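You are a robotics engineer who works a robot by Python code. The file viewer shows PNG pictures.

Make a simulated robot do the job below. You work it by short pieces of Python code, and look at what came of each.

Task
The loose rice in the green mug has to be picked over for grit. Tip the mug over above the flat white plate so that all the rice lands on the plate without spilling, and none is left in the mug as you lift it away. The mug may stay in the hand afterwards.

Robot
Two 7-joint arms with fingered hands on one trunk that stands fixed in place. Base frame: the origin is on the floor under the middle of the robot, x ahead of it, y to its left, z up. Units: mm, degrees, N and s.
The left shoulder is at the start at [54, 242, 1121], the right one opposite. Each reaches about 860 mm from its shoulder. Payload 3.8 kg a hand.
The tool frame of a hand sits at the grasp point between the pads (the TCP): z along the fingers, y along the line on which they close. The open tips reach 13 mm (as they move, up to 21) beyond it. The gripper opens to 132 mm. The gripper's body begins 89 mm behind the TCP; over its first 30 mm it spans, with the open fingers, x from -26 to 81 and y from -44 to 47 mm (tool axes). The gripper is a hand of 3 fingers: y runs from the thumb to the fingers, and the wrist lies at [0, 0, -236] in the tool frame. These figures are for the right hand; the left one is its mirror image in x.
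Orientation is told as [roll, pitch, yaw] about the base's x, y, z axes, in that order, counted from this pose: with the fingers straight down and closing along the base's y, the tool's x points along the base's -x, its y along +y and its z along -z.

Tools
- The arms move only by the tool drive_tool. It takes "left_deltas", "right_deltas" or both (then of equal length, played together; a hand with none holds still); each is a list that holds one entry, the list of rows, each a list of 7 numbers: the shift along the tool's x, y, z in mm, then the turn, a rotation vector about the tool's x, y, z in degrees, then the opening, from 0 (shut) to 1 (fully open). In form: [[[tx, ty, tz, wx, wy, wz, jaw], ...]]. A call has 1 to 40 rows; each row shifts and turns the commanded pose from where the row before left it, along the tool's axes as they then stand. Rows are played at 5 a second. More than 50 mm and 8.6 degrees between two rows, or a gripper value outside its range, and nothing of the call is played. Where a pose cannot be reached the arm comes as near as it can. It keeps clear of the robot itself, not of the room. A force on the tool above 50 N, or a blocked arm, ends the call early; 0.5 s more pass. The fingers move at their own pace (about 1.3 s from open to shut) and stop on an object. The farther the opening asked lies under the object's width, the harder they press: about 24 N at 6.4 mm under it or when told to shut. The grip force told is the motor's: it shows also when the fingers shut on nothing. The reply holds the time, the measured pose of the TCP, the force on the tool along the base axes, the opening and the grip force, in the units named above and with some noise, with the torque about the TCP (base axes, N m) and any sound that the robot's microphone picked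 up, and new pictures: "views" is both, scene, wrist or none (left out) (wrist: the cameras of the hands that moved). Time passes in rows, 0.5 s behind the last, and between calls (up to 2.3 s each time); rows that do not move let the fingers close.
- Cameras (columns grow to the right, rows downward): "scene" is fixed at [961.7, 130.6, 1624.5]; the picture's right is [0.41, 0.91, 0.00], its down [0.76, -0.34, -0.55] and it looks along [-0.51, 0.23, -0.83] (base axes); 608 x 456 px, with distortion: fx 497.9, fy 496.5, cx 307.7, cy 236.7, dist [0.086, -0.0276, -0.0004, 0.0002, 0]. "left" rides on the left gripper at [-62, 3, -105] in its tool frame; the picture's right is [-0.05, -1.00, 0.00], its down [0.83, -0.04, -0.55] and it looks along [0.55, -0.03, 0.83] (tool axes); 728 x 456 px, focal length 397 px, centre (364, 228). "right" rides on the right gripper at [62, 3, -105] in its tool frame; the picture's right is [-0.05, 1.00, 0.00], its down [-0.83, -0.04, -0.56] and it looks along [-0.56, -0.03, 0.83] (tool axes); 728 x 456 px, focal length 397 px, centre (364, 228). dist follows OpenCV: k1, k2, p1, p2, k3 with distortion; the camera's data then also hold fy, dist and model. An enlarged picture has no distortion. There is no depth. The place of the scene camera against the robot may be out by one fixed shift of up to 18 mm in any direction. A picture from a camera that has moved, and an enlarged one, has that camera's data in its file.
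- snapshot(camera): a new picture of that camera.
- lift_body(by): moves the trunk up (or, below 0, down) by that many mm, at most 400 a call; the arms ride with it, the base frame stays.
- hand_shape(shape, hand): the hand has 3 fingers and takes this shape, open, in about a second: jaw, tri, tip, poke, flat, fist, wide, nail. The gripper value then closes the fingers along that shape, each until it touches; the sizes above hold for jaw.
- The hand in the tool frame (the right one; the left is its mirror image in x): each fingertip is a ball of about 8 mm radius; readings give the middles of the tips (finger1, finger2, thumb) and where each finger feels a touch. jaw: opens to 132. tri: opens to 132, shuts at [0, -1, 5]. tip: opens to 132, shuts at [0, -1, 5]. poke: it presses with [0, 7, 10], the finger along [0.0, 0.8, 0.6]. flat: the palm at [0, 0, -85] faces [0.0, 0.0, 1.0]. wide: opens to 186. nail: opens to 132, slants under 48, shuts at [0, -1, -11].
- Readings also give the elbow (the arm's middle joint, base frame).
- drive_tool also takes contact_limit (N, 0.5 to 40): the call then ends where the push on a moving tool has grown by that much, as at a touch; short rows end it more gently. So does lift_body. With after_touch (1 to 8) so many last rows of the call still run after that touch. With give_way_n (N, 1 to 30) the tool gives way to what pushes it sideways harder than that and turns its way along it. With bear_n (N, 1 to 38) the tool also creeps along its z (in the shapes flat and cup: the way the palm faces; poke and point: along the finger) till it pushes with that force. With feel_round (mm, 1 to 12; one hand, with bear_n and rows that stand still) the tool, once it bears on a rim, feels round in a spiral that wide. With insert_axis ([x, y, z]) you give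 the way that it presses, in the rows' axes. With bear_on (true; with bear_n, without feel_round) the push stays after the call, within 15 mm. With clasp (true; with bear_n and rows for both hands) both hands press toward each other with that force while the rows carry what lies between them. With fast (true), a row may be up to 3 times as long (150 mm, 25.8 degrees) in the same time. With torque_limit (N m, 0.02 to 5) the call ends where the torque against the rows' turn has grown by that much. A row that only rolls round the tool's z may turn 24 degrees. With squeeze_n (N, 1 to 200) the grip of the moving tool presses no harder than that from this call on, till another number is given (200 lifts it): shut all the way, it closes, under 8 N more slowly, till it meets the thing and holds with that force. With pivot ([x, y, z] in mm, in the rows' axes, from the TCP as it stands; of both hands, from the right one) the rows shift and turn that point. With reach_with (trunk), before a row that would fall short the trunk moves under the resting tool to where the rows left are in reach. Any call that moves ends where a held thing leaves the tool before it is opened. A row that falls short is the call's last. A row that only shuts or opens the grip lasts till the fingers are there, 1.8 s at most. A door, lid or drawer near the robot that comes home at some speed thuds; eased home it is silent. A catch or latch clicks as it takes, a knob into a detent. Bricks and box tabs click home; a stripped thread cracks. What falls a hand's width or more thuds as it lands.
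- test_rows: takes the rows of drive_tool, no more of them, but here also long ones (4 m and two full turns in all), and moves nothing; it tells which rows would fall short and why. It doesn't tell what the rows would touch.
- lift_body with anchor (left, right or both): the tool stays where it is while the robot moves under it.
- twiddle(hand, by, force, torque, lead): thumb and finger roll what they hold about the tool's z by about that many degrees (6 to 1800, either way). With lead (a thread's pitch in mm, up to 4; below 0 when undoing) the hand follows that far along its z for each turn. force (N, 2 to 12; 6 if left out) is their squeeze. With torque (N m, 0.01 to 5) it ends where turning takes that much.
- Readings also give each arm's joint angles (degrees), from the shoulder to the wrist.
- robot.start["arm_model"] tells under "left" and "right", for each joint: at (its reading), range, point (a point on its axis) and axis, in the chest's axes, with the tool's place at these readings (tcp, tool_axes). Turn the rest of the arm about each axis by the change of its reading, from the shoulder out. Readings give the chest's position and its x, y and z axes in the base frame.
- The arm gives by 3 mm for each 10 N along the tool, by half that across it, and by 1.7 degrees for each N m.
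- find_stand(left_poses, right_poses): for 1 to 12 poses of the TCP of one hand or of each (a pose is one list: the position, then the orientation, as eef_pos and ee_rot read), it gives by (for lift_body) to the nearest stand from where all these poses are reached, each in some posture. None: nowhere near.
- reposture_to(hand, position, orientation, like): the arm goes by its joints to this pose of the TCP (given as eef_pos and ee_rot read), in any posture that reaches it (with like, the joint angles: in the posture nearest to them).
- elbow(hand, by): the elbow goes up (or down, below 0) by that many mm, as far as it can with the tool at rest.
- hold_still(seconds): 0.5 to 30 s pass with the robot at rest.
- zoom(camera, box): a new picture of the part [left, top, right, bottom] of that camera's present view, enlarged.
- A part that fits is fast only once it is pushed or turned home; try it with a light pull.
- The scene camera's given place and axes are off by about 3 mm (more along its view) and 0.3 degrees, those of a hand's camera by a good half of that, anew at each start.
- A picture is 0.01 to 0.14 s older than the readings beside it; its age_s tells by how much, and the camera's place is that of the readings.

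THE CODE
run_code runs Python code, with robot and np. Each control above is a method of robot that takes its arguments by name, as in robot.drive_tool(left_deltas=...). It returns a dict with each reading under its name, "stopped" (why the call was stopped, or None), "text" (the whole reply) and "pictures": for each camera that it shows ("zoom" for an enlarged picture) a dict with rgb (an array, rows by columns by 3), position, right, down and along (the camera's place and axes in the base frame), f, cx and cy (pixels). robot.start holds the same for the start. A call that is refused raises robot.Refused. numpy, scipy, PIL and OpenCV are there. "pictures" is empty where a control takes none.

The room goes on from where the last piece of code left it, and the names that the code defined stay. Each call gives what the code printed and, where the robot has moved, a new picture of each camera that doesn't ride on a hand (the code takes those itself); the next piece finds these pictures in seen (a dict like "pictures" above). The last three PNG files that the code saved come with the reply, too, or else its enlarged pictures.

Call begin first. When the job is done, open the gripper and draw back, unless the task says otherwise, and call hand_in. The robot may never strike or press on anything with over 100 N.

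Request:
begin()

```text
The code runs in /workdir/runs/start0.
t: 0.0
left_eef_pos: [335.0, 394.0, 1117.9]
left_ee_rot: [0.0, 0.0, 0.1]
left_wrist_force: [0.4, -0.5, 0.9]
left_torque: [0.0, -0.05, 0.02]
left_opening: 131.9
left_gripper_force: 0.1
left_shape: jaw
left_fingertips: [[-11.6, 73.8, 4.9], [12.1, 74.1, 4.9], [-0.8, -74.9, 4.0]]
left_joint angles: [34.8, 107.0, 19.7, 112.2, -60.4, 112.8, -50.7]
left_elbow: [112.7, 542.9, 1223.3]
right_eef_pos: [437.3, 34.9, 1058.2]
right_ee_rot: [0.0, 0.0, -0.1]
right_wrist_force: [0.3, 0.4, -0.1]
right_torque: [-0.01, 0.0, 0.0]
right_opening: 132.0
right_gripper_force: 0.1
right_shape: jaw
right_fingertips: [[12.6, 74.5, 5.1], [-11.4, 74.0, 5.7], [0.1, -75.0, 3.5]]
right_joint angles: [118.7, 33.6, -61.9, 89.8, 102.1, -104.2, -5.0]
right_elbow: [382.7, -251.5, 1215.7]
trunk travel left (down, up): [-425.0, 57.0]
chest position: [23.4, -0.4, 1128.6]
chest axes: [[0.9395, 0.0004, -0.3425], [-0.0004, 1.0, 0.0], [0.3425, 0.0001, 0.9395]]
at 0 s; pictures: scene
```

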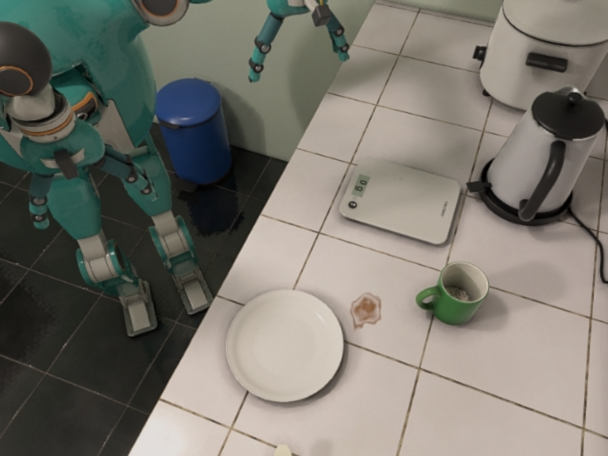

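```python
import numpy as np, cv2, json
from PIL import Image
print(robot.start.keys())
print({k:v for k,v in robot.start['pictures']['scene'].items() if k!='rgb'})
print(robot.start['arm_model'])
z=robot.zoom(camera='scene',box=[400,240,520,330]); Image.fromarray(z['pictures']['zoom']['rgb']).save('z1.png')
print({k:v for k,v in z['pictures']['zoom'].items() if k!='rgb'})
zmug=z['pictures']['zoom']
for c in ['left','right']:
    s=robot.snapshot(camera=c); Image.fromarray(s['pictures'][c]['rgb']).save(c+'.png')
    print({k:v for k,v in s['pictures'][c].items() if k!='rgb'})
```

```text
dict_keys(['stopped', 'text', 't', 'left_eef_pos', 'left_ee_rot', 'left_wrist_force', 'left_torque', 'left_opening', 'left_gripper_force', 'left_shape', 'left_fingertips', 'left_joint angles', 'left_elbow', 'right_eef_pos', 'right_ee_rot', 'right_wrist_force', 'right_torque', 'right_opening', 'right_gripper_force', 'right_shape', 'right_fingertips', 'right_joint angles', 'right_elbow', 'trunk travel left (down, up)', 'chest position', 'chest axes', 'pictures', 'arm_model'])
{'position': array([ 961.7,  130.6, 1624.5]), 'right': array([0.4073, 0.9133, 0.    ]), 'down': array([ 0.7604, -0.3391, -0.5538]), 'along': array([-0.5058,  0.2256, -0.8326]), 'f': 497.9, 'cx': 307.7, 'cy': 236.7, 'fy': 496.5, 'dist': array([ 0.086 , -0.0276, -0.0004,  0.0002,  0.    ]), 'model': 'radial', 'age_s': 0.021}
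{'left': {'at': [34.75, 107.02, 19.72, 112.24, -60.36, 112.8, -50.67], 'range': [[-66.0, 170.0], [-23.0, 147.0], [-147.0, 147.0], [2.0, 144.0], [-164.0, 164.0], [-115.0, 115.0], [-172.0, 172.0]], 'point': [[20.0, 173.9, 0.0], [31.6, 241.8, 3.5], [31.8, 334.3, 31.8], [49.4, 543.0, 121.0], [107.1, 510.9, 195.7], [215.8, 392.8, 319.0], [234.6, 392.8, 267.3]], 'axis': [[0.0, -0.9553, -0.2955], [0.8216, -0.1685, 0.5446], [-0.0017, -0.956, -0.2932], [0.8139, 0.1691, -0.5559], [-0.5372, 0.5836, -0.6089], [0.595, 0.7739, 0.2168], [-0.3429, 0.0005, 0.9394]], 'slides': [False, False, False, False, False, False, False], 'tcp': [296.8, 392.7, 97.0], 'tool_axes': [[-0.9394, -0.0006, -0.3429], [-0.0004, 1.0, -0.0007], [0.3429, -0.0005, -0.9394]]}, 'right': {'at': [118.69, 33.64, -61.94, 89.78, 102.14, -104.22, -4.98], 'range': [[-66.0, 170.0], [-23.0, 147.0], [-147.0, 147.0], [2.0, 144.0], [-164.0, 164.0], [-115.0, 115.0], [-172.0, 172.0]], 'point': [[20.0, -173.9, 0.0], [37.9, -234.0, 28.8], [119.3, -247.0, 79.5], [309.0, -248.8, 205.3], [333.5, -160.9, 245.6], [332.8, 34.4, 298.3], [351.6, 34.5, 246.6]], 'axis': [[0.0, -0.9553, 0.2955], [0.48, -0.2592, -0.8381], [0.8413, -0.1345, 0.5235], [-0.5405, -0.2211, 0.8118], [-0.0034, 0.9654, 0.2607], [0.9362, -0.0886, 0.3402], [0.3416, 0.0005, -0.9399]], 'slides': [False, False, False, False, False, False, False], 'tcp': [413.6, 34.6, 76.2], 'tool_axes': [[-0.9399, 0.0018, -0.3416], [0.0016, 1.0, 0.0011], [0.3416, 0.0005, -0.9399]]}}
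{'position': array([ 961.7,  130.6, 1624.5]), 'right': array([0.4073, 0.9133, 0.    ]), 'down': array([ 0.7604, -0.3391, -0.5538]), 'along': array([-0.5058,  0.2256, -0.8326]), 'f': 2521.2, 'cx': -458.4, 'cy': -16.8, 'age_s': 0.021}
{'position': array([ 398. ,  397.2, 1223. ]), 'right': array([ 0.0535, -0.9986,  0.0014]), 'down': array([-0.8305, -0.0437,  0.5553]), 'along': array([-0.5545, -0.0309, -0.8316]), 'f': 396.9, 'cx': 364.0, 'cy': 228.0, 'age_s': 0.038}
{'position': array([ 376.3,   38.3, 1164.1]), 'right': array([5.360e-02, 9.986e-01, 3.000e-04]), 'down': array([ 0.8319, -0.0448,  0.5531]), 'along': array([ 0.5524, -0.0295, -0.8331]), 'f': 396.9, 'cx': 364.0, 'cy': 228.0, 'age_s': 0.049}
at 0 s; pictures: z1.png, left.png, right.png
```

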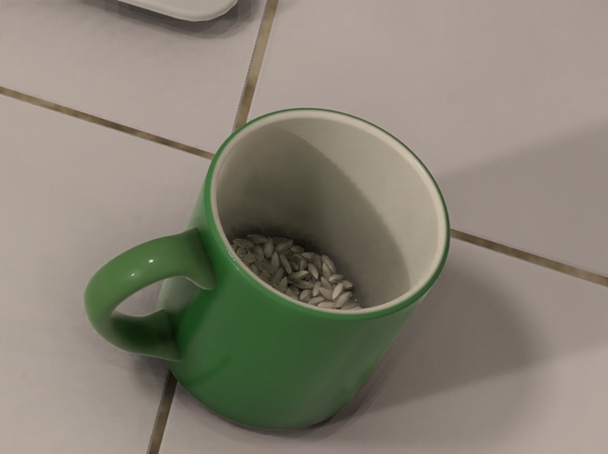

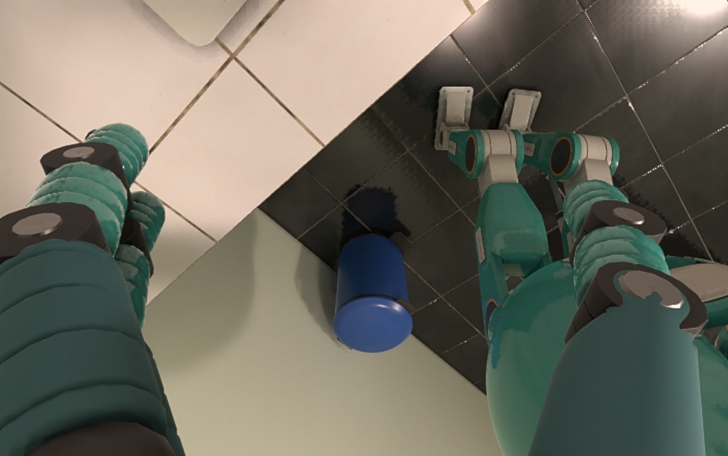

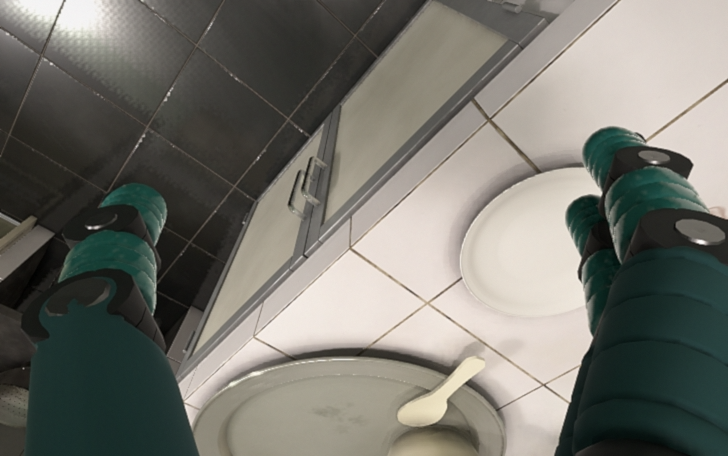

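```python
from scipy.spatial.transform import Rotation as Rot
def ray(p,u,v):
    f=p['f']; fy=p.get('fy',f)
    if 'dist' in p and p['dist'] is not None:
        K=np.array([[f,0,p['cx']],[0,fy,p['cy']],[0,0,1.]])
        x,y=cv2.undistortPoints(np.array([[[u,v]]],float),K,np.array(p['dist'],float))[0,0]
    else:
        x=(u-p['cx'])/f; y=(v-p['cy'])/fy
    d=np.array(p['along'])+x*np.array(p['right'])+y*np.array(p['down'])
    return np.array(p['position'],float), d/np.linalg.norm(d)
def onz(p,u,v,z):
    o,d=ray(p,u,v); return o+d*(z-o[2])/d[2]
def proj(p,X):
    X=np.atleast_2d(X)-np.array(p['position'])
    c=np.stack([X@np.array(p['right']),X@np.array(p['down']),X@np.array(p['along'])],1)
    x=c[:,0]/c[:,2]; y=c[:,1]/c[:,2]
    if 'dist' in p and p['dist'] is not None:
        k1,k2,p1,p2,k3=p['dist']; r2=x*x+y*y; k=1+k1*r2+k2*r2*r2+k3*r2**3
        x,y=x*k+2*p1*x*y+p2*(r2+2*x*x), y*k+p1*(r2+2*y*y)+2*p2*x*y
    return np.stack([p['f']*x+p['cx'],p.get('fy',p['f'])*y+p['cy']],1)
def tri(obs):
    A=np.zeros((3,3));b=np.zeros(3)
    rs=[ray(*o) for o in obs]
    for o,d in rs:
        M=np.eye(3)-np.outer(d,d);A+=M;b+=M@o
    X=np.linalg.solve(A,b)
    return X,[float(np.linalg.norm(np.cross(X-o,d))) for o,d in rs]
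S0=robot.start['pictures']['scene']
R0=robot.snapshot(camera='right')['pictures']['right']
L0=robot.snapshot(camera='left')['pictures']['left']
def up(p,box,name,k=3):
    im=Image.fromarray(p['rgb']).crop(box); im=im.resize((im.width*k,im.height*k),Image.LANCZOS); im.save(name)
z=robot.zoom(camera='scene',box=[140,230,440,455]); Z1=z['pictures']['zoom']; Image.fromarray(Z1['rgb']).save('z1.png')
z=robot.zoom(camera='scene',box=[280,100,520,280]); Z2=z['pictures']['zoom']; Image.fromarray(Z2['rgb']).save('z2.png')
print(tri([(S0,231,428),(R0,427,304)]))
print(tri([(S0,161,399),(R0,351,249)]))
print(tri([(S0,216,295),(R0,490,120)]))
print(tri([(S0,318,232),(L0,233,55)]))
print(tri([(S0,261,214),(L0,324,146)]))
```

```text
(array([740.47076173,  98.1219292 , 796.58992708]), [1.05851721738163, 1.0585172173816624])
(array([650.24081701,   8.42868999, 793.81969874]), [0.12411558740540822, 0.12411558740537529])
(array([505.90638927, 149.32735187, 793.75683347]), [1.841353094746791, 1.8413530947467196])
(array([257.47882507, 542.69279464, 488.28281775]), [68.90344643257143, 68.90344643257143])
(array([-28.76382656, 440.7312134 , 220.24823966]), [42.686760664068075, 42.68676066406816])
at 0 s; pictures: z1.png, z2.png
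```

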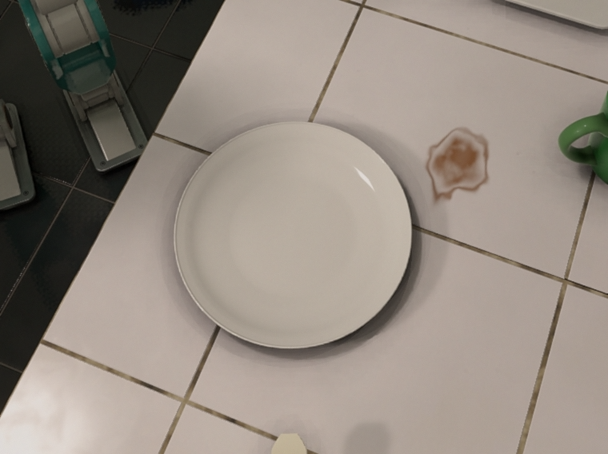

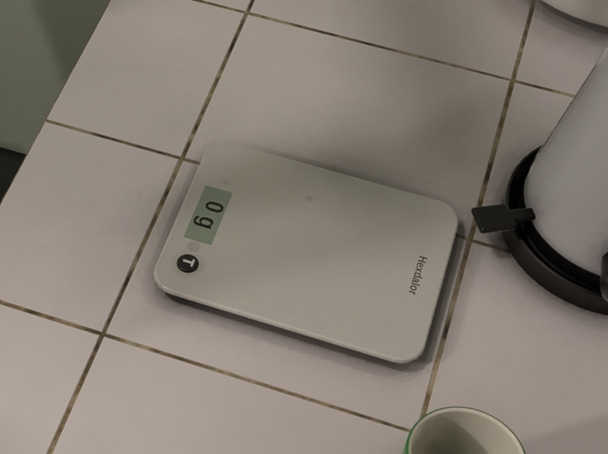

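```python
print(tri([(S0,351,164),(L0,233,55)]))
print(tri([(S0,297,148),(L0,324,146)]))
print(tri([(S0,376,105),(L0,131,182)]))
zc=795
def fitcircle(P):
    A=np.c_[2*P[:,0],2*P[:,1],np.ones(len(P))]; b=(P[:,:2]**2).sum(1)
    s=np.linalg.lstsq(A,b,rcond=None)[0]; r=np.sqrt(s[2]+s[0]**2+s[1]**2)
    return s[:2],r,np.std(np.linalg.norm(P[:,:2]-s[:2],axis=1))
pl=[(174,240),(300,121),(412,235),(287,348),(205,162),(385,163),(374,315),(207,315)]
for z in (805,815,825):
    print('plate',z,fitcircle(np.array([onz(Z1,u,v,z) for u,v in pl])))
mr=[(205,195),(305,108),(450,230),(355,319),(240,130),(410,148),(425,292),(250,275)]
for z in (875,885,895):
    print('mug',z,fitcircle(np.array([onz(zmug,u,v,z) for u,v in mr])))
print('mug base',[onz(zmug,u,v,zc) for u,v in [(175,378),(220,415),(280,430),(335,415)]])
print('handle',[onz(zmug,90,290,z) for z in (840,860,875)])
for n,(u,v) in dict(kettle=(525,200),scale1=(340,212),scale2=(445,245),scale3=(463,185),scale4=(365,157),edge1=(128,455),edge2=(375,2),spoon=(283,447)).items(): print(n,onz(S0,u,v,zc+10))
for n,(u,v) in dict(t1=(195,430),t2=(300,360),t3=(430,362),t4=(505,430),sp=(475,360)).items(): print(n,onz(R0,u,v,zc+20))
```

```text
(array([312.22653937, 526.58300198, 784.89286463]), [0.21896938669693114, 0.21896938669699256])
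(array([219.4586848 , 434.09405059, 786.85946558]), [0.7082965488270788, 0.7082965488269649])
(array([149.98018329, 679.82408385, 768.12773612]), [1.3770486607411336, 1.3770486607409094])
plate 805 (array([647.04858612, 227.9204283 ]), np.float64(100.59354808139742), np.float64(0.5663229398962154))
plate 815 (array([650.88813967, 226.73286968]), np.float64(99.36604902000151), np.float64(0.5594123488053911))
plate 825 (array([654.72769323, 225.54531107]), np.float64(98.13854995860363), np.float64(0.5525017577145256))
mug 875 (array([698.22171248, 538.45549088]), np.float64(40.16791572944243), np.float64(0.6183456638743017))
mug 885 (array([701.73709991, 533.01378986]), np.float64(39.63198623338173), np.float64(0.6100955549500963))
mug 895 (array([705.25248733, 527.57208885]), np.float64(39.096056737323806), np.float64(0.6018454460256597))
mug base [array([705.08542017, 493.27596608, 795.        ]), array([723.81690542, 500.2264837 , 795.        ]), array([737.32957995, 516.49060268, 795.        ]), array([740.43310737, 537.48545064, 795.        ])]
handle [array([678.68933563, 464.44514037, 840.        ]), array([685.904394  , 455.93411066, 860.        ]), array([691.31568777, 449.55083838, 875.        ])]
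kettle [562.39357148 795.34170066 805.        ]
scale1 [435.23157022 437.67458768 805.        ]
scale2 [590.2616045  588.32312544 805.        ]
scale3 [477.33419685 704.30169363 805.        ]
scale4 [322.06369486 554.19252085 805.        ]
edge1 [714.68445682 -54.83045169 805.        ]
edge2 [-183.40840414  847.99203418  805.        ]
spoon [801.44983088 160.8042878  805.        ]
t1 [ 979.27738017 -263.83445096  815.        ]
t2 [817.47620331 -72.16416547 815.        ]
t3 [831.19274131 103.8895353  815.        ]
t4 [1006.03398027  229.75566271  815.        ]
sp [830.27717048 164.62793584 815.        ]
at 0 s; pictures: none, as the robot has not moved
```

```python
R00=np.diag([-1.,1,-1])
def rpy2R(e): return Rot.from_euler('xyz',e,degrees=True).as_matrix()@R00
def R2rpy(R): return Rot.from_matrix(R@R00.T).as_euler('xyz',degrees=True)
def Raz(phi,down): # tool z at azimuth phi, 'down' degrees below the horizontal (may pass 90)
    return Rot.from_euler('z',phi,degrees=True).as_matrix()@Rot.from_euler('y',-(90-down),degrees=True).as_matrix()@R00
def pose(p,R): return [float(x) for x in p]+[float(x) for x in R2rpy(R)]
print(robot.find_stand(left_poses=[pose([702,533,845],Raz(78,20))])['text'])
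for phi in (60,90,120,150):
  ps=[pose([702,533,845],Raz(78,20)),pose([690,470,870],Raz(78,20))]
  for th in (60,90,120,150):
    d=np.array([np.cos(np.radians(phi)),np.sin(np.radians(phi)),0])
    lip=np.array([650,227,820])-15*d
    t=np.radians(th)
    off=d*(40*np.cos(t)+45*np.sin(t))+np.array([0,0,1])*(-40*np.sin(t)+45*np.cos(t))
    if th==60: lip[2]+=45
    ps.append(pose(lip-off,Raz(phi,20+th)))
  r=robot.find_stand(left_poses=ps); print(phi,r['text'])
```

```text
by: -300.0
60 by: None
90 by: None
120 by: None
150 by: None
at 0 s; pictures: scene
```

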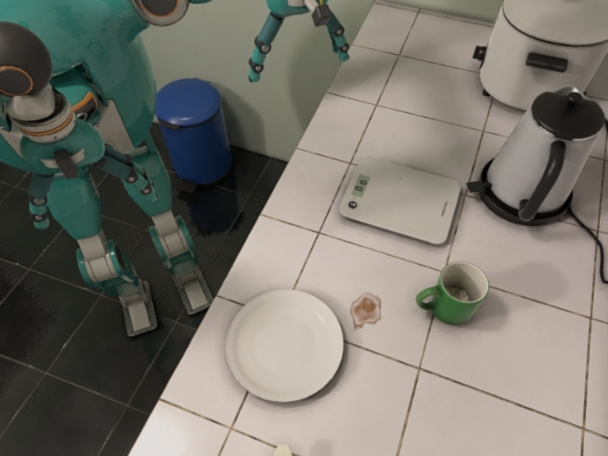

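```python
AM=robot.start['arm_model']
def fk_chest(side,q,allpts=False):
    m=AM[side]; R=np.eye(3); t=np.zeros(3); pts=[]; axs=[]
    for i in range(7):
        a=np.array(m['axis'][i]);a=a/np.linalg.norm(a); p=np.array(m['point'][i])
        pts.append(R@p+t); axs.append(R@a)
        Ri=Rot.from_rotvec(a*np.radians(q[i]-m['at'][i])).as_matrix()
        t=R@(p-Ri@p)+t; R=R@Ri
    P=R@np.array(m['tcp'])+t; T=R@np.array(m['tool_axes']).T
    return (P,T,np.array(pts),np.array(axs)) if allpts else (P,T)
def chest(r): return np.array(r['chest position']),np.array(r['chest axes']).T
def fk(side,q,ch):
    P,T,pts,axs=fk_chest(side,q,True); c,C=ch
    return c+C@P,C@T,c+pts@C.T,axs@C.T
r=robot.start
print(fk('left',r['left_joint angles'],chest(r))[:3])
CH=[chest(r)]
for i in range(2):
    r=robot.lift_body(by=-75,anchor='both'); print(r['text']); CH.append(chest(r))
```

```text
(array([ 335.55443229,  392.56068522, 1118.23393482]), array([[-1.00000836e+00, -1.09479538e-03,  1.37701393e-03],
       [-1.09015944e-03,  9.99999505e-01, -7.46149456e-04],
       [-1.37646106e-03, -8.11108092e-04, -1.00000850e+00]]), array([[  42.12044   ,  173.508     , 1121.75      ],
       [  54.20725088,  241.41000348, 1121.06934508],
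       [  64.06022167,  333.92093462, 1147.55724072],
       [ 111.07599626,  542.65632136, 1225.27259989],
       [ 190.8651606 ,  510.65314108, 1275.76087592],
       [ 335.26145285,  392.71890369, 1354.54522317],
       [ 335.2699686 ,  392.70529472, 1299.53405803]]))
t: 1.3
left_eef_pos: [334.9, 393.8, 1118.3]
left_ee_rot: [0.0, -0.1, 0.1]
left_wrist_force: [0.2, 0.0, 0.0]
left_torque: [0.0, 0.02, 0.02]
left_opening: 131.9
left_gripper_force: 0.1
left_shape: jaw
left_fingertips: [[-11.6, 73.8, 4.9], [12.1, 74.1, 4.9], [-0.8, -74.9, 4.0]]
left_joint angles: [31.8, 107.8, 27.0, 110.8, -59.1, 115.1, -50.2]
left_elbow: [117.3, 543.4, 1216.4]
left hand out of reach, approached as far as the arm can: row 1
right_eef_pos: [437.1, 34.9, 1058.7]
right_ee_rot: [0.0, -0.1, -0.1]
right_wrist_force: [0.1, -0.1, 1.0]
right_torque: [0.01, 0.0, 0.0]
right_opening: 132.0
right_gripper_force: 0.1
right_shape: jaw
right_fingertips: [[12.6, 74.5, 5.1], [-11.4, 74.0, 5.7], [0.1, -75.0, 3.5]]
right_joint angles: [121.6, 34.0, -60.6, 89.7, 103.0, -106.0, -4.1]
right_elbow: [387.6, -246.0, 1205.8]
trunk travel left (down, up): [-411.0, 70.0]
chest position: [27.6, -0.0, 1115.2]
chest axes: [[0.9272, 0.0, -0.3746], [0.0, 1.0, 0.0], [0.3746, 0.0, 0.9272]]
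t: 2.4
left_eef_pos: [335.2, 393.8, 1118.1]
left_ee_rot: [0.0, 0.0, 0.1]
left_wrist_force: [0.3, 0.8, -0.4]
left_torque: [0.0, -0.02, -0.05]
left_opening: 131.9
left_gripper_force: 0.1
left_shape: jaw
left_fingertips: [[-11.6, 73.8, 4.9], [12.1, 74.1, 4.9], [-0.8, -74.9, 4.0]]
left_joint angles: [24.9, 108.5, 34.5, 110.1, -58.8, 115.2, -50.4]
left_elbow: [115.6, 540.1, 1214.0]
left hand out of reach, approached as far as the arm can: row 1
right_eef_pos: [437.3, 34.8, 1058.6]
right_ee_rot: [0.0, -0.1, -0.1]
right_wrist_force: [0.4, -0.1, -0.2]
right_torque: [-0.02, 0.02, -0.02]
right_opening: 132.0
right_gripper_force: 0.0
right_shape: jaw
right_fingertips: [[12.6, 74.5, 5.1], [-11.4, 74.0, 5.7], [0.1, -75.0, 3.5]]
right_joint angles: [122.4, 34.2, -60.4, 89.7, 103.3, -106.3, -3.9]
right_elbow: [388.3, -249.0, 1202.3]
trunk travel left (down, up): [-407.0, 75.0]
chest position: [30.2, -1.0, 1111.4]
chest axes: [[0.9238, 0.0, -0.3828], [0.0, 1.0, 0.0], [0.3828, 0.0, 0.9238]]
at 2 s; pictures: scene
```

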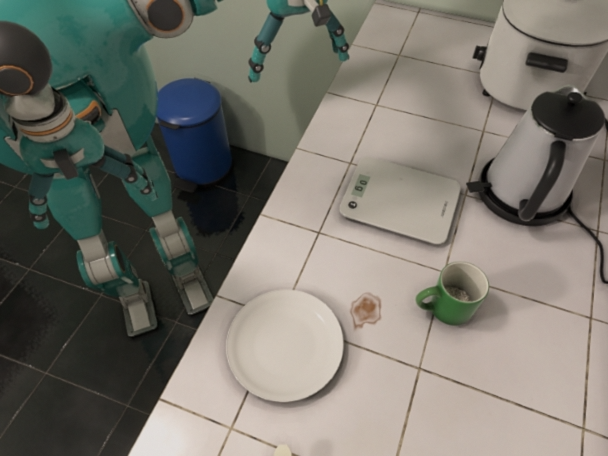

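```python
ST=dict(r)
def upd(r):
    global ST
    ST=dict(r); return r
def cur(side): return np.array(ST[side+'_eef_pos'],float),rpy2R(ST[side+'_ee_rot'])
def rows_between(p0,R0_,p1,R1,jaw,step=30,astep=6,n=None):
    rv=Rot.from_matrix(R0_.T@R1).as_rotvec()
    if n is None: n=max(1,int(np.ceil(max(np.linalg.norm(p1-p0)/step,np.degrees(np.linalg.norm(rv))/astep))))
    out=[];R=R0_.copy();dR=Rot.from_rotvec(rv/n).as_matrix()
    for i in range(n):
        out.append([float(x) for x in R.T@(p1-p0)/n]+[float(x) for x in np.degrees(rv/n)]+[float(jaw)]); R=R@dR
    return out
def path_rows(side,wps,jaw,step=30,astep=6,start=None):
    p,R=start if start is not None else cur(side); out=[]
    for p1,R1 in wps:
        p1=np.array(p1,float); out+=rows_between(p,R,p1,R1,jaw,step,astep); p,R=p1,R1
    return out
def brief(r,side):
    print('t',r['t'],'stopped',r['stopped'],'| pos',r[side+'_eef_pos'],'rot',r[side+'_ee_rot'],'F',r[side+'_wrist_force'],'T',r[side+'_torque'],'open',r[side+'_opening'],'gf',r[side+'_gripper_force'])
    print('  q',r[side+'_joint angles'],'elbow',r[side+'_elbow'],'chest',r['chest position'],r['chest axes'][0],r['trunk travel left (down, up)'])
    known=('t:','left_','right_','trunk','chest')
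    for l in r['text'].split('\n'):
        if not l.startswith(known): print('  !',l)
def go(side,wps,jaw,step=30,astep=6,**kw):
    rows=path_rows(side,wps,jaw,step,astep)
    for i in range(0,len(rows),40):
        r=upd(robot.drive_tool(**{side+'_deltas':[rows[i:i+40]]},**kw))
        if r['stopped']: break
    brief(r,side); return r
def test(side,wps,jaw=1,step=30,astep=6):
    rows=path_rows(side,wps,jaw,step,astep)
    print(len(rows),robot.test_rows(**{side+'_deltas':[rows]})['text'])
def snap(c,name=None):
    p=robot.snapshot(camera=c)['pictures'][c]; Image.fromarray(p['rgb']).save(name or c+'.png'); return p
def zoom(c,box,name='z.png'):
    p=robot.zoom(camera=c,box=[int(b) for b in box])['pictures']['zoom']; Image.fromarray(p['rgb']).save(name); return p
test('right',[([400,-280,1100],Raz(10,45))])
test('left',[([600,400,1100],Raz(40,40))])
```

```text
11 every row is in reach
right fingertips at the last pose, as now bent (base frame): [[383.0, -208.0, 1088.0], [400.0, -205.0, 1104.0], [416.0, -354.0, 1097.0]]
11 every row is in reach
left fingertips at the last pose, as now bent (base frame): [[561.0, 463.0, 1105.0], [550.0, 453.0, 1087.0], [651.0, 343.0, 1097.0]]
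at 2 s; pictures: scene
```

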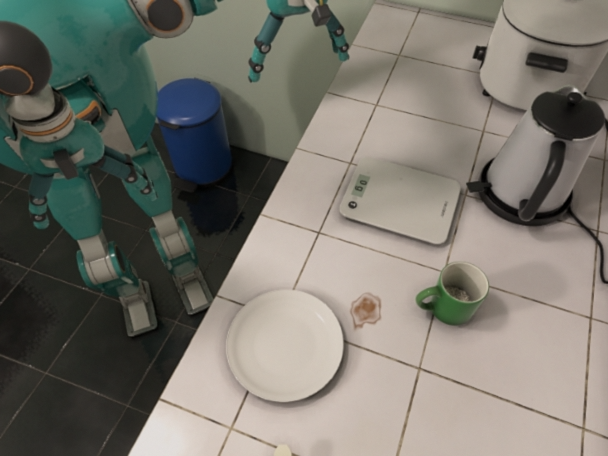

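```python
go('right',[([400,-280,1100],Raz(10,45))],1)
go('left',[([600,400,1100],Raz(40,30))],1)
CH.append(chest(ST))
L1=snap('left')
```

```text
t 5.8 stopped None | pos [401.2, -279.6, 1099.1] rot [0.0, -44.9, 9.9] F [0.4, 0.3, 0.1] T [0.01, 0.0, 0.0] open 132.0 gf 0.0
  q [35.1, 91.9, 33.6, 143.9, 90.6, -89.4, -35.5] elbow [136.3, -553.6, 1128.0] chest [29.9, -0.9, 1111.0] [0.9247, 0.0, -0.3808] [-409.0, 72.0]
  ! right joints allow a turn about the tool's z of: [200.0, -130.0]
t 8.8 stopped None | pos [600.5, 399.8, 1099.4] rot [-0.5, -59.9, 40.5] F [0.5, 0.3, -0.5] T [-0.01, 0.01, 0.0] open 131.9 gf 0.1
  q [-14.2, 143.2, 36.6, 107.1, -115.8, 69.4, 15.2] elbow [208.6, 424.3, 1314.9] chest [30.0, -0.8, 1110.7] [0.9244, -0.0001, -0.3814] [-409.0, 72.0]
  ! left joints allow a turn about the tool's z of: [190.0, -160.0]
at 9 s; pictures: scene, left.png
```

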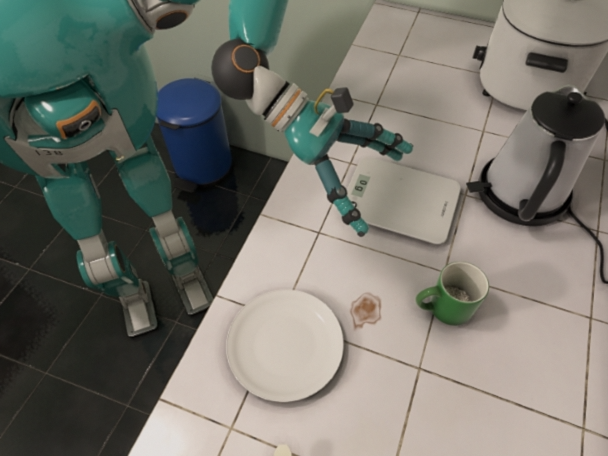

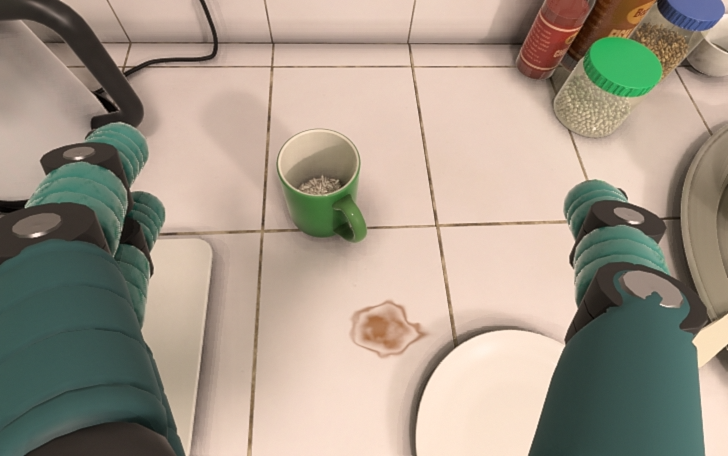

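```python
ZL1=zoom('left',[220,115,428,245],'zl1.png')
for i in range(3):
    r=upd(robot.lift_body(by=-75,anchor='left')); brief(r,'left'); print(r['right_eef_pos'],r['right_elbow']); CH.append(chest(r))
```

```text
t 10.6 stopped None | pos [600.5, 399.8, 1099.9] rot [-0.3, -59.8, 40.3] F [0.2, -0.1, 0.5] T [0.04, 0.01, 0.02] open 131.9 gf 0.0
  q [3.2, 137.3, 40.9, 105.1, -110.3, 78.9, 1.5] elbow [203.8, 446.2, 1233.6] chest [49.3, 0.7, 1035.2] [0.8642, 0.0, -0.5031] [-334.0, 147.0]
[400.7, -279.3, 1025.1] [96.6, -554.9, 1098.5]
t 12.5 stopped None | pos [601.6, 398.7, 1100.7] rot [-0.2, -59.9, 40.4] F [-1.0, 1.4, -0.1] T [-0.02, 0.01, -0.04] open 131.9 gf 0.1
  q [13.2, 137.4, 44.7, 98.5, -105.8, 85.0, -8.9] elbow [210.4, 443.7, 1173.1] chest [60.2, 0.5, 966.2] [0.8226, 0.0, -0.5687] [-259.0, 222.0]
  ! the right hand was carried 10.0 mm aside
[410.1, -281.7, 934.6] [113.7, -557.1, 1026.9]
t 14.4 stopped None | pos [601.5, 398.6, 1100.7] rot [-0.2, -59.9, 40.4] F [-0.4, -0.2, 0.5] T [0.0, -0.02, -0.04] open 131.9 gf 0.1
  q [21.8, 140.3, 48.6, 88.6, -102.2, 90.8, -19.5] elbow [217.5, 432.7, 1109.3] chest [78.6, 1.4, 893.7] [0.7774, 0.0, -0.6291] [-184.0, 297.0]
  ! the right hand was carried 14.0 mm aside
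[424.9, -281.1, 839.1] [135.2, -556.8, 948.5]
at 14 s; pictures: scene, zl1.png
```

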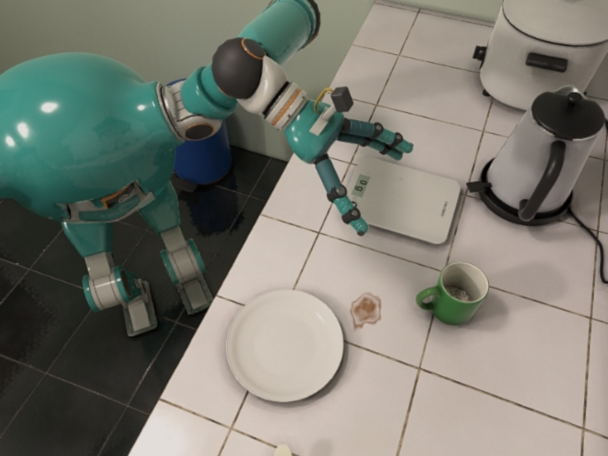

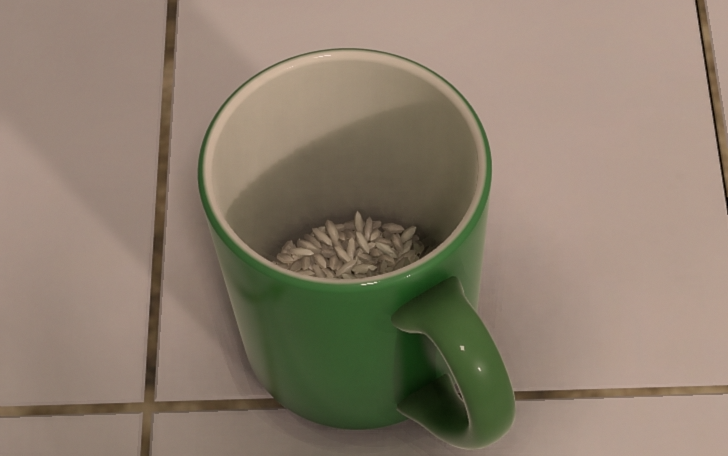

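```python
test('left',[([620,260,1020],Raz(10,40)),([660,370,990],Raz(78,25))])
go('left',[([620,260,1020],Raz(10,40))],1)
L2=snap('left','l2.png')
go('left',[([660,370,990],Raz(78,25))],1)
L3=snap('left','l3.png')
```

```text
18 left hand would fall short: row 13, 14, 15, 16, 17, 18 (row 13: joint 2 at its end (1 is at the shoulder); short by 8.0 mm and 5.0 degrees; another posture of the arm reaches the last pose; with reach_with the robot looks for a place from which the rows are in reach)
left fingertips at the last pose, as now bent (base frame): [[589.0, 395.0, 998.0], [587.0, 386.0, 977.0], [733.0, 358.0, 988.0]]
t 16.0 stopped None | pos [619.0, 260.0, 1018.9] rot [0.5, -50.1, 9.4] F [0.4, 0.9, -0.2] T [0.01, 0.0, 0.0] open 131.9 gf 0.0
  q [15.5, 139.6, 54.9, 98.1, -88.1, 74.2, -28.9] elbow [235.6, 433.5, 1098.4] chest [80.5, -0.2, 890.9] [0.7755, -0.0001, -0.6314] [-184.0, 297.0]
  ! left joints allow a turn about the tool's z of: [140.0, -200.0]
t 17.8 stopped None | pos [637.8, 315.2, 1005.2] rot [4.4, -57.5, 40.5] F [1.0, -0.2, -0.4] T [-0.01, 0.0, 0.0] open 131.9 gf 0.0
  q [-19.2, 146.6, 89.9, 89.1, -120.0, 107.8, -8.2] elbow [320.8, 399.1, 1048.7] chest [79.7, 0.4, 889.2] [0.7746, 0.0001, -0.6324] [-184.0, 297.0]
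  ! left hand out of reach, approached as far as the arm can: row 7 (row 7: joint 2 at its end (1 is at the shoulder); short by 9.0 mm and 5.0 degrees)
  ! left joints allow a turn about the tool's z of: [160.0, -180.0]
at 18 s; pictures: scene, l2.png, l3.png
```

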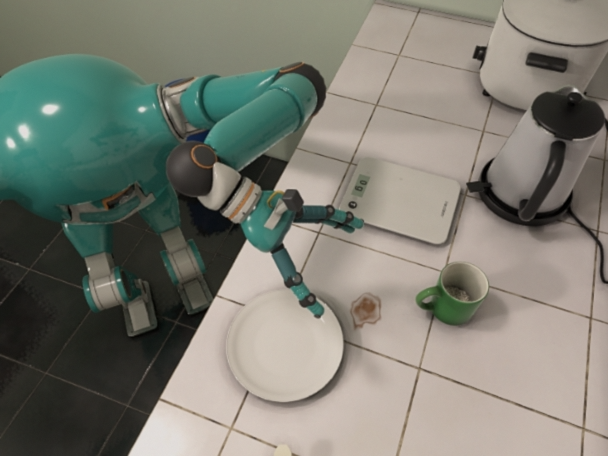

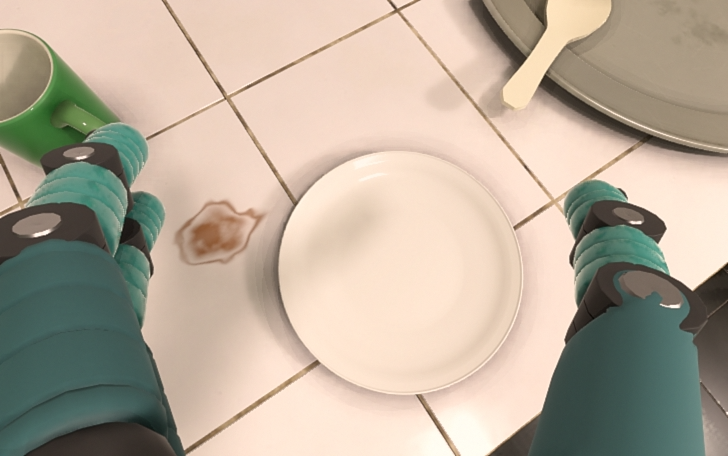

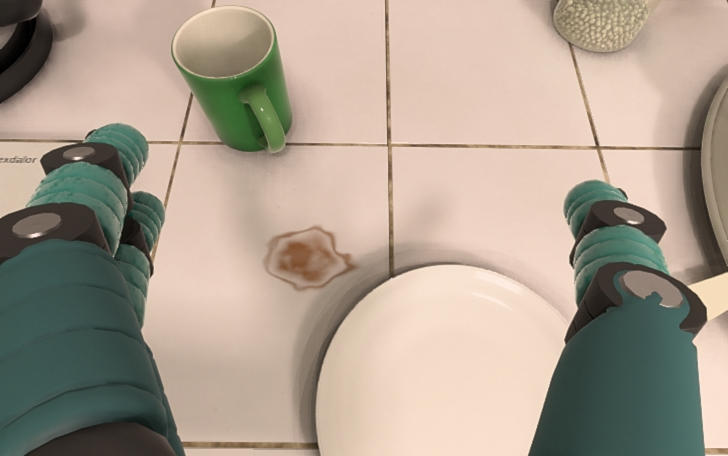

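```python
from scipy.optimize import least_squares
ZL3=zoom('left',[120,0,376,160],'zl3.png')
print('tile',tri([(L1,437,226),(L2,226,97),(L3,390,145)]),onz(S0,419,368,790))
print('tile',tri([(L1,263,231),(L3,181,142)]),onz(S0,447,271,790))
print('tile',tri([(L2,396,10),(L3,598,148)]))
def edge_refine(p,C,r,n=90,w=5,skip=None,pick='max'):
    g=cv2.GaussianBlur(p['rgb'].astype(np.float32),(0,0),0.7); out=[]
    for a in np.linspace(0,2*np.pi,n,endpoint=False):
        X=np.array([C[0]+r*np.cos(a),C[1]+r*np.sin(a),C[2]]); u=proj(p,X)[0]
        X2=np.array([C[0]+r*np.cos(a+.01),C[1]+r*np.sin(a+.01),C[2]]); t=proj(p,X2)[0]-u; nn=np.array([t[1],-t[0]])/np.linalg.norm(t)
        if not(8<u[0]<g.shape[1]-8 and 8<u[1]<g.shape[0]-8): continue
        s=np.arange(-w,w+.01,.25); P=u+s[:,None]*nn
        v=cv2.remap(g,P[:,0].astype(np.float32)[None],P[:,1].astype(np.float32)[None],cv2.INTER_LINEAR)[0]
        d=np.linalg.norm(np.gradient(v,axis=0),axis=1); out.append(P[np.argmax(d)])
    return np.array(out)
def fit3(obs,x0):
    def res(x):
        o=[]
        for p,pts in obs:
            P=np.array([onz(p,u,v,x[2]) for u,v in pts]); o+=list(np.linalg.norm(P[:,:2]-x[:2],axis=1)-x[3])
        return o
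    s=least_squares(res,x0,loss='soft_l1',f_scale=0.5); return s.x,np.std(s.fun)
plobs=[(L1,[(415,420),(430,372),(500,329),(460,342),(550,338)]),(L2,[(279,265),(395,151),(523,275),(410,394),(310,187),(490,190),(492,357),(320,360)]),(L3,[(316,400),(345,315),(450,264),(395,276),(520,283),(560,318)])]
print('plate',fit3(plobs,[650,227,810,100]))
mobs=[(ZL1,[(198,175),(345,48),(492,170),(350,289),(240,88),(450,88),(455,250),(240,250)]),(L3,[(171,46),(228,5),(276,35),(220,80),(185,72),(260,64)])]
print('mug',fit3(mobs,[700,533,885,40]))
```

```text
tile (array([779.0028213 , 422.75071374, 793.66440185]), [0.7654817358308359, 1.6465250267468354, 1.1385131530463046]) [776.97523182 419.9145298  790.        ]
tile (array([635.43817991, 564.69340444, 795.19054335]), [0.5770376033173077, 0.5770376033173888]) [635.38013613 567.75428141 790.        ]
tile (array([892.06145604, 278.27126105, 823.47687397]), [1.3425283468752527, 1.342528346875157])
plate (array([651.87894039, 226.82656065, 802.65887537, 104.06691781]), np.float64(1.4449967325732247))
mug (array([701.10048459, 533.52360216, 892.19635771,  39.68250707]), np.float64(0.6135902975814723))
at 18 s; pictures: zl3.png
```

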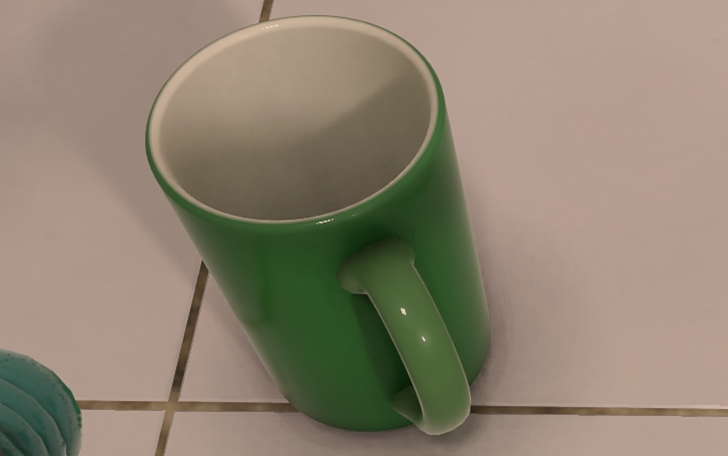

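```python
def shifted(p,s):
    q=dict(p); q['position']=np.array(p['position'])+s; return q
plobs2=[(p,edge_refine(p,[652,227,806],103,w=6)) for p in (L1,L2,L3)]
def resid(x):
    s=x[:3]; o=[]
    for p,pts in plobs+[(shifted(Z1,s),pl)]:
        P=np.array([onz(p,u,v,x[5]) for u,v in pts]); o+=list(np.linalg.norm(P[:,:2]-x[3:5],axis=1)-x[6])
    for p,pts in mobs+[(shifted(zmug,s),mr)]:
        P=np.array([onz(p,u,v,x[9]) for u,v in pts]); o+=list(np.linalg.norm(P[:,:2]-x[7:9],axis=1)-x[10])
    for ob in ([(L1,437,226),(L2,226,97),(L3,390,145),(shifted(S0,s),419,368)],[(L1,263,231),(L3,181,142),(shifted(S0,s),447,271)],[(R0,427,304),(shifted(S0,s),231,428)],[(L0,233,55),(shifted(S0,s),351,164)]):
        P=np.array([onz(p,u,v,x[11]) for p,u,v in ob]); o+=list((P-P.mean(0))[:,:2].ravel())
    return o
s=least_squares(resid,[0,0,0,652,227,810,102,701,533,892,40,794],loss='soft_l1'); print(np.round(s.x,1),np.std(s.fun))
SH=s.x[:3]
print('handle top root',tri([(ZL3,378,263),(ZL1,430,305),(shifted(zmug,SH),207,262)]))
print('handle low root',tri([(ZL3,412,400),(ZL1,425,400),(shifted(zmug,SH),172,338)]))
def overlay(p,curves,name):
    im=p['rgb'].copy()
    for c in curves:
        for u,v in proj(p,c): cv2.circle(im,(int(round(u)),int(round(v))),1,(255,0,0),-1)
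    Image.fromarray(im).save(name)
def circ(c,r,z,n=60):
    a=np.linspace(0,2*np.pi,n,endpoint=False); return np.c_[c[0]+r*np.cos(a),c[1]+r*np.sin(a),np.full(n,z)]
MC=s.x[7:9]
def hcurve(az,ext,z0,z1):
    a=np.linspace(-np.pi/2,np.pi/2,25); rr=39+ext*np.cos(a)
    return np.c_[MC[0]+rr*np.cos(np.radians(az)),MC[1]+rr*np.sin(np.radians(az)),(z0+z1)/2+(z1-z0)/2*np.sin(a)]
cv=[circ(MC,s.x[10],s.x[9]),circ(MC,s.x[10],s.x[11]+3),hcurve(-102,38,812,880)]
overlay(ZL3,cv,'o1.png');overlay(ZL1,cv,'o2.png');overlay(shifted(zmug,SH),cv,'o3.png')
```

```text
[  0.    1.2   6.3 648.9 229.  815.5 100.5 701.7 534.2 891.4  39.7 796.8] 1.2222546767918498
handle top root (array([694.03252627, 496.4812917 , 870.18522425]), [0.6503487748856644, 0.914724356472192, 0.592691055237772])
handle low root (array([692.38427792, 498.73095459, 807.85992894]), [2.5582222897467384, 2.0151270367200995, 0.9622833423126993])
at 18 s; pictures: o1.png, o2.png, o3.png
```

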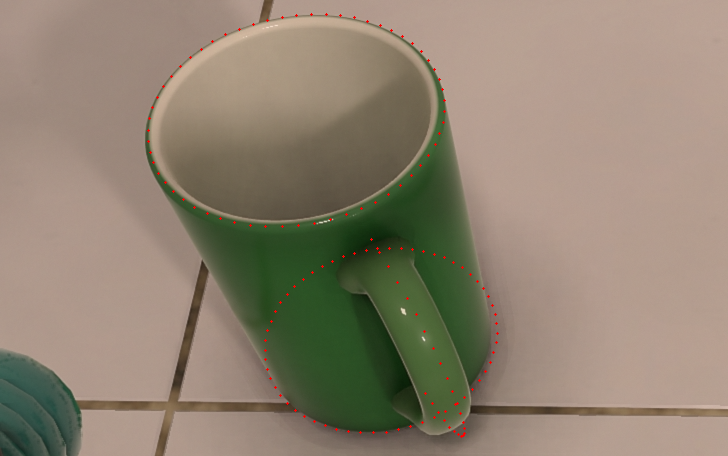

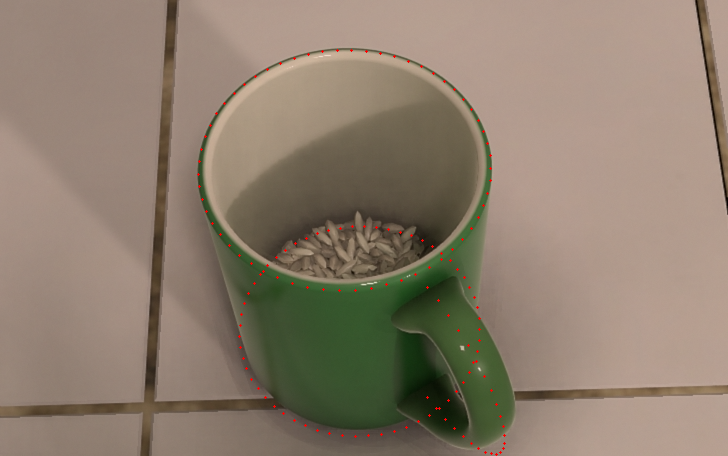

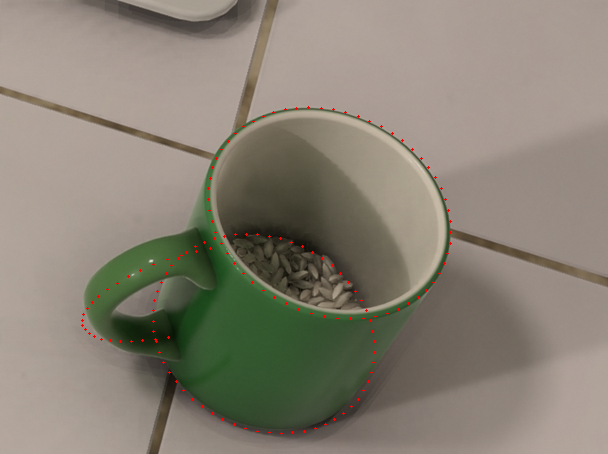

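```python
import time
MC=np.array([701.5,534.]); ZT=796.; MTOP=891.5; MR=39.7; PC=np.array([649.5,228.]); PRIM=815.
CH.append(chest(ST))
chz=np.array([c[0][2] for c in CH]); chx=np.array([c[0][0] for c in CH]); chp=np.array([np.degrees(np.arcsin(-c[1][2,0])) for c in CH])
print(np.c_[chz,chx,chp])
px=np.polyfit(chz,chx,1); pp=np.polyfit(chz,chp,2)
def chest_at(z): return np.array([np.polyval(px,z),0,z]),Rot.from_euler('y',np.polyval(pp,z),degrees=True).as_matrix()
m=AM['left']; AX=np.array(m['axis']);AX/=np.linalg.norm(AX,axis=1)[:,None]; PT=np.array(m['point']); AT=np.array(m['at']); RG=np.array(m['range']); TC=np.array(m['tcp']); TA=np.array(m['tool_axes']).T
KK=np.array([[[0,-a[2],a[1]],[a[2],0,-a[0]],[-a[1],a[0],0]] for a in AX]); K2=KK@KK
def fkb(Q,ch):
    N=len(Q); R=np.tile(ch[1],(N,1,1)); t=np.tile(ch[0],(N,1)); pts=np.zeros((N,7,3)); axs=np.zeros((N,7,3))
    th=np.radians(Q-AT)
    for i in range(7):
        pts[:,i]=R@PT[i]+t; axs[:,i]=R@AX[i]
        Ri=np.eye(3)+np.sin(th[:,i])[:,None,None]*KK[i]+(1-np.cos(th[:,i]))[:,None,None]*K2[i]
        t=t+np.einsum('nij,nj->ni',R,PT[i]-Ri@PT[i]); R=R@Ri
    return R@TC+t,R@TA,pts,axs
def ikb(p,R,ch,Q,it=25):
    Q=Q.copy()
    for k in range(it):
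        P,T,pts,axs=fkb(Q,ch)
        e=np.c_[p-P,200*Rot.from_matrix(R@T.transpose(0,2,1)).as_rotvec()]
        J=np.concatenate([np.cross(axs,(P[:,None]-pts)),200*axs],2).transpose(0,2,1)
        dq=np.einsum('nji,nj->ni',J,np.linalg.solve(J@J.transpose(0,2,1)+(400 if k<it-8 else 20)*np.eye(6),e[...,None])[...,0])
        dq=np.degrees(dq); sc=np.minimum(1,25/np.maximum(1e-9,np.abs(dq).max(1))); Q=np.clip(Q+dq*sc[:,None],RG[:,0],RG[:,1])
    P,T,pts,axs=fkb(Q,ch); e=np.c_[p-P,200*Rot.from_matrix(R@T.transpose(0,2,1)).as_rotvec()]
    return Q,np.linalg.norm(e,axis=1),pts
rng=np.random.default_rng(0)
def margin(Q): return np.minimum(Q-RG[:,0],RG[:,1]-Q).min(1)
def sols(p,R,ch,N=150):
    Q,e,pts=ikb(np.array(p,float),R,ch,rng.uniform(RG[:,0],RG[:,1],(N,7)),40); ok=e<1
    return Q[ok],pts[ok]
np.set_printoptions(precision=1,suppress=True,linewidth=160)
for cz in (1000,900,820):
    Q,pts=sols([701.5,534,845],Raz(78,20),chest_at(cz)); print(cz,len(Q))
    for i in np.argsort(-margin(Q))[:60:5]: print(Q[i],margin(Q)[i].round(),pts[i,3])
```

```text
[[1128.6          23.4          20.02926097]
 [1115.2          27.6          21.99959256]
 [1111.4          30.2          22.50722931]
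 [1110.7          30.           22.42042887]
 [1035.2          49.3          30.20530716]
 [ 966.2          60.2          34.65962246]
 [ 893.7          78.6          38.98375334]
 [ 889.2          79.7          39.22741298]]
1000 88
[ 86.   20.5  26.2  59.9 112.8  78.9 -31.1] 36.0 [376.5 265.9 830.5]
[ 83.5  28.4  11.2  59.7 127.1  86.7 -26.6] 28.0 [371.3 304.5 833.2]
[125.6   7.2 119.8  60.5   8.2  36.6  -3.7] 27.0 [415.  152.  993.2]
[113.6   3.4  94.   60.8  45.7  43.1 -23.4] 26.0 [406.6 150.8 932.2]
[ 91.6  12.1  44.9  60.3 -84.5 -68.2 146. ] 26.0 [384.6 220.3 842.9]
[ 126.6   58.1 -122.1   60.5 -126.1   85.4   28. ] 25.0 [ 389.8  374.7 1050.5]
[ 83.   36.4  -3.4  59.7 141.5  92.8 -20.5] 22.0 [367.9 339.4 846.4]
[ 126.1   58.4 -120.9   60.6   53.1  -85.8 -152.3] 20.0 [ 389.3  376.3 1048.9]
[ 82.9  33.2   2.4  59.7 -44.2 -90.6 156.9] 15.0 [368.9 326.2 839.9]
[ 83.   37.3  -5.2  59.8 -36.7 -93.5 160.3] 12.0 [367.5 343.4 848.6]
[ 107.1   61.2  -80.7   60.8 -153.1   96.5   15.1] 11.0 [375.9 405.9 984.2]
[ 109.6   61.5  -85.8   60.9   30.3  -95.5 -163.1] 9.0 [377.3 404.3 993.2]
900 71
[102.3  15.2  41.4  71.  -80.3 -74.5 130.6] 38.0 [421.3 216.5 768.8]
[ 99.7  18.7  34.7  70.8 -74.2 -79.3 131.8] 36.0 [418.6 236.9 761.3]
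[137.6   4.4 107.1  71.6  28.8  36.4 -27.6] 27.0 [428.2 122.2 928.1]
[122.7   3.3  81.1  71.6  62.7  48.4 -44.8] 26.0 [429.6 134.3 854. ]
[144.5   7.6 120.   71.4   6.4  33.9 -13.5] 25.0 [425.6 129.5 965.9]
[ 93.9  32.9  12.3  70.4 127.7  94.1 -40.7] 21.0 [407.5 310.9 758.6]
[ 138.5   70.3 -108.9   71.5 -135.4   97.5   17.1] 18.0 [379.4 416.5 983.3]
[ 119.5   70.7  -75.5   71.6 -154.2  105.3    5.9] 10.0 [379.5 432.2 924.3]
[ 117.    70.2  -71.    71.5 -157.   106.     4.2] 7.0 [379.8 432.6 915.8]
[ 113.1   69.1  -63.7   71.4 -161.7  107.1    1.1] 2.0 [380.6 432.3 901.8]
[ 111.4   68.5  -60.7   71.4 -163.7  107.5   -0.2] 0.0 [381.  431.9 895.7]
[ 111.2   68.5  -60.3   71.4 -164.   107.5   -0.4] 0.0 [381.  431.8 894.9]
820 63
[114.   15.2  45.2  74.  -85.3 -74.3 120.8] 38.0 [454.7 199.2 737.6]
[110.7  19.3  37.7  73.7 101.6  80.  -58.3] 35.0 [453.4 222.9 726.2]
[ 123.2    8.1   62.9   74.3 -101.5  -61.4  121.6] 31.0 [454.  154.2 775.7]
[135.2   4.3  83.3  74.6  58.   48.3 -52. ] 27.0 [447.7 123.3 831.5]
[105.2  29.5  21.7  73.4 117.2  91.9 -54.1] 23.0 [446.9 278.7 714.8]
[ 102.5   41.     5.4   73.3  -45.5 -102.4  133.5] 13.0 [436.  335.2 723.2]
[ 102.3   46.5   -2.3   73.3  -37.  -106.2  138. ] 9.0 [429.9 358.9 733.6]
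[162.5  13.3 130.8  74.  -17.5  36.3  -6.3] 8.0 [417.2 142.3 973.3]
[ 127.2   74.1  -69.9   74.4 -157.   110.6   -4. ] 4.0 [388.4 438.8 868.8]
[ 105.6   59.3  -23.1   73.5  -14.4 -112.4  151.5] 3.0 [413.6 406.2 773.9]
[ 169.    64.7 -145.5   73.7 -114.5   88.5   18.7] 1.0 [372.7 382.  998.4]
[ 121.1   72.3  -59.    74.2 -164.   112.1   -8.6] 0.0 [392.8 437.3 848.5]
at 18 s; pictures: none, as the robot has not moved
```

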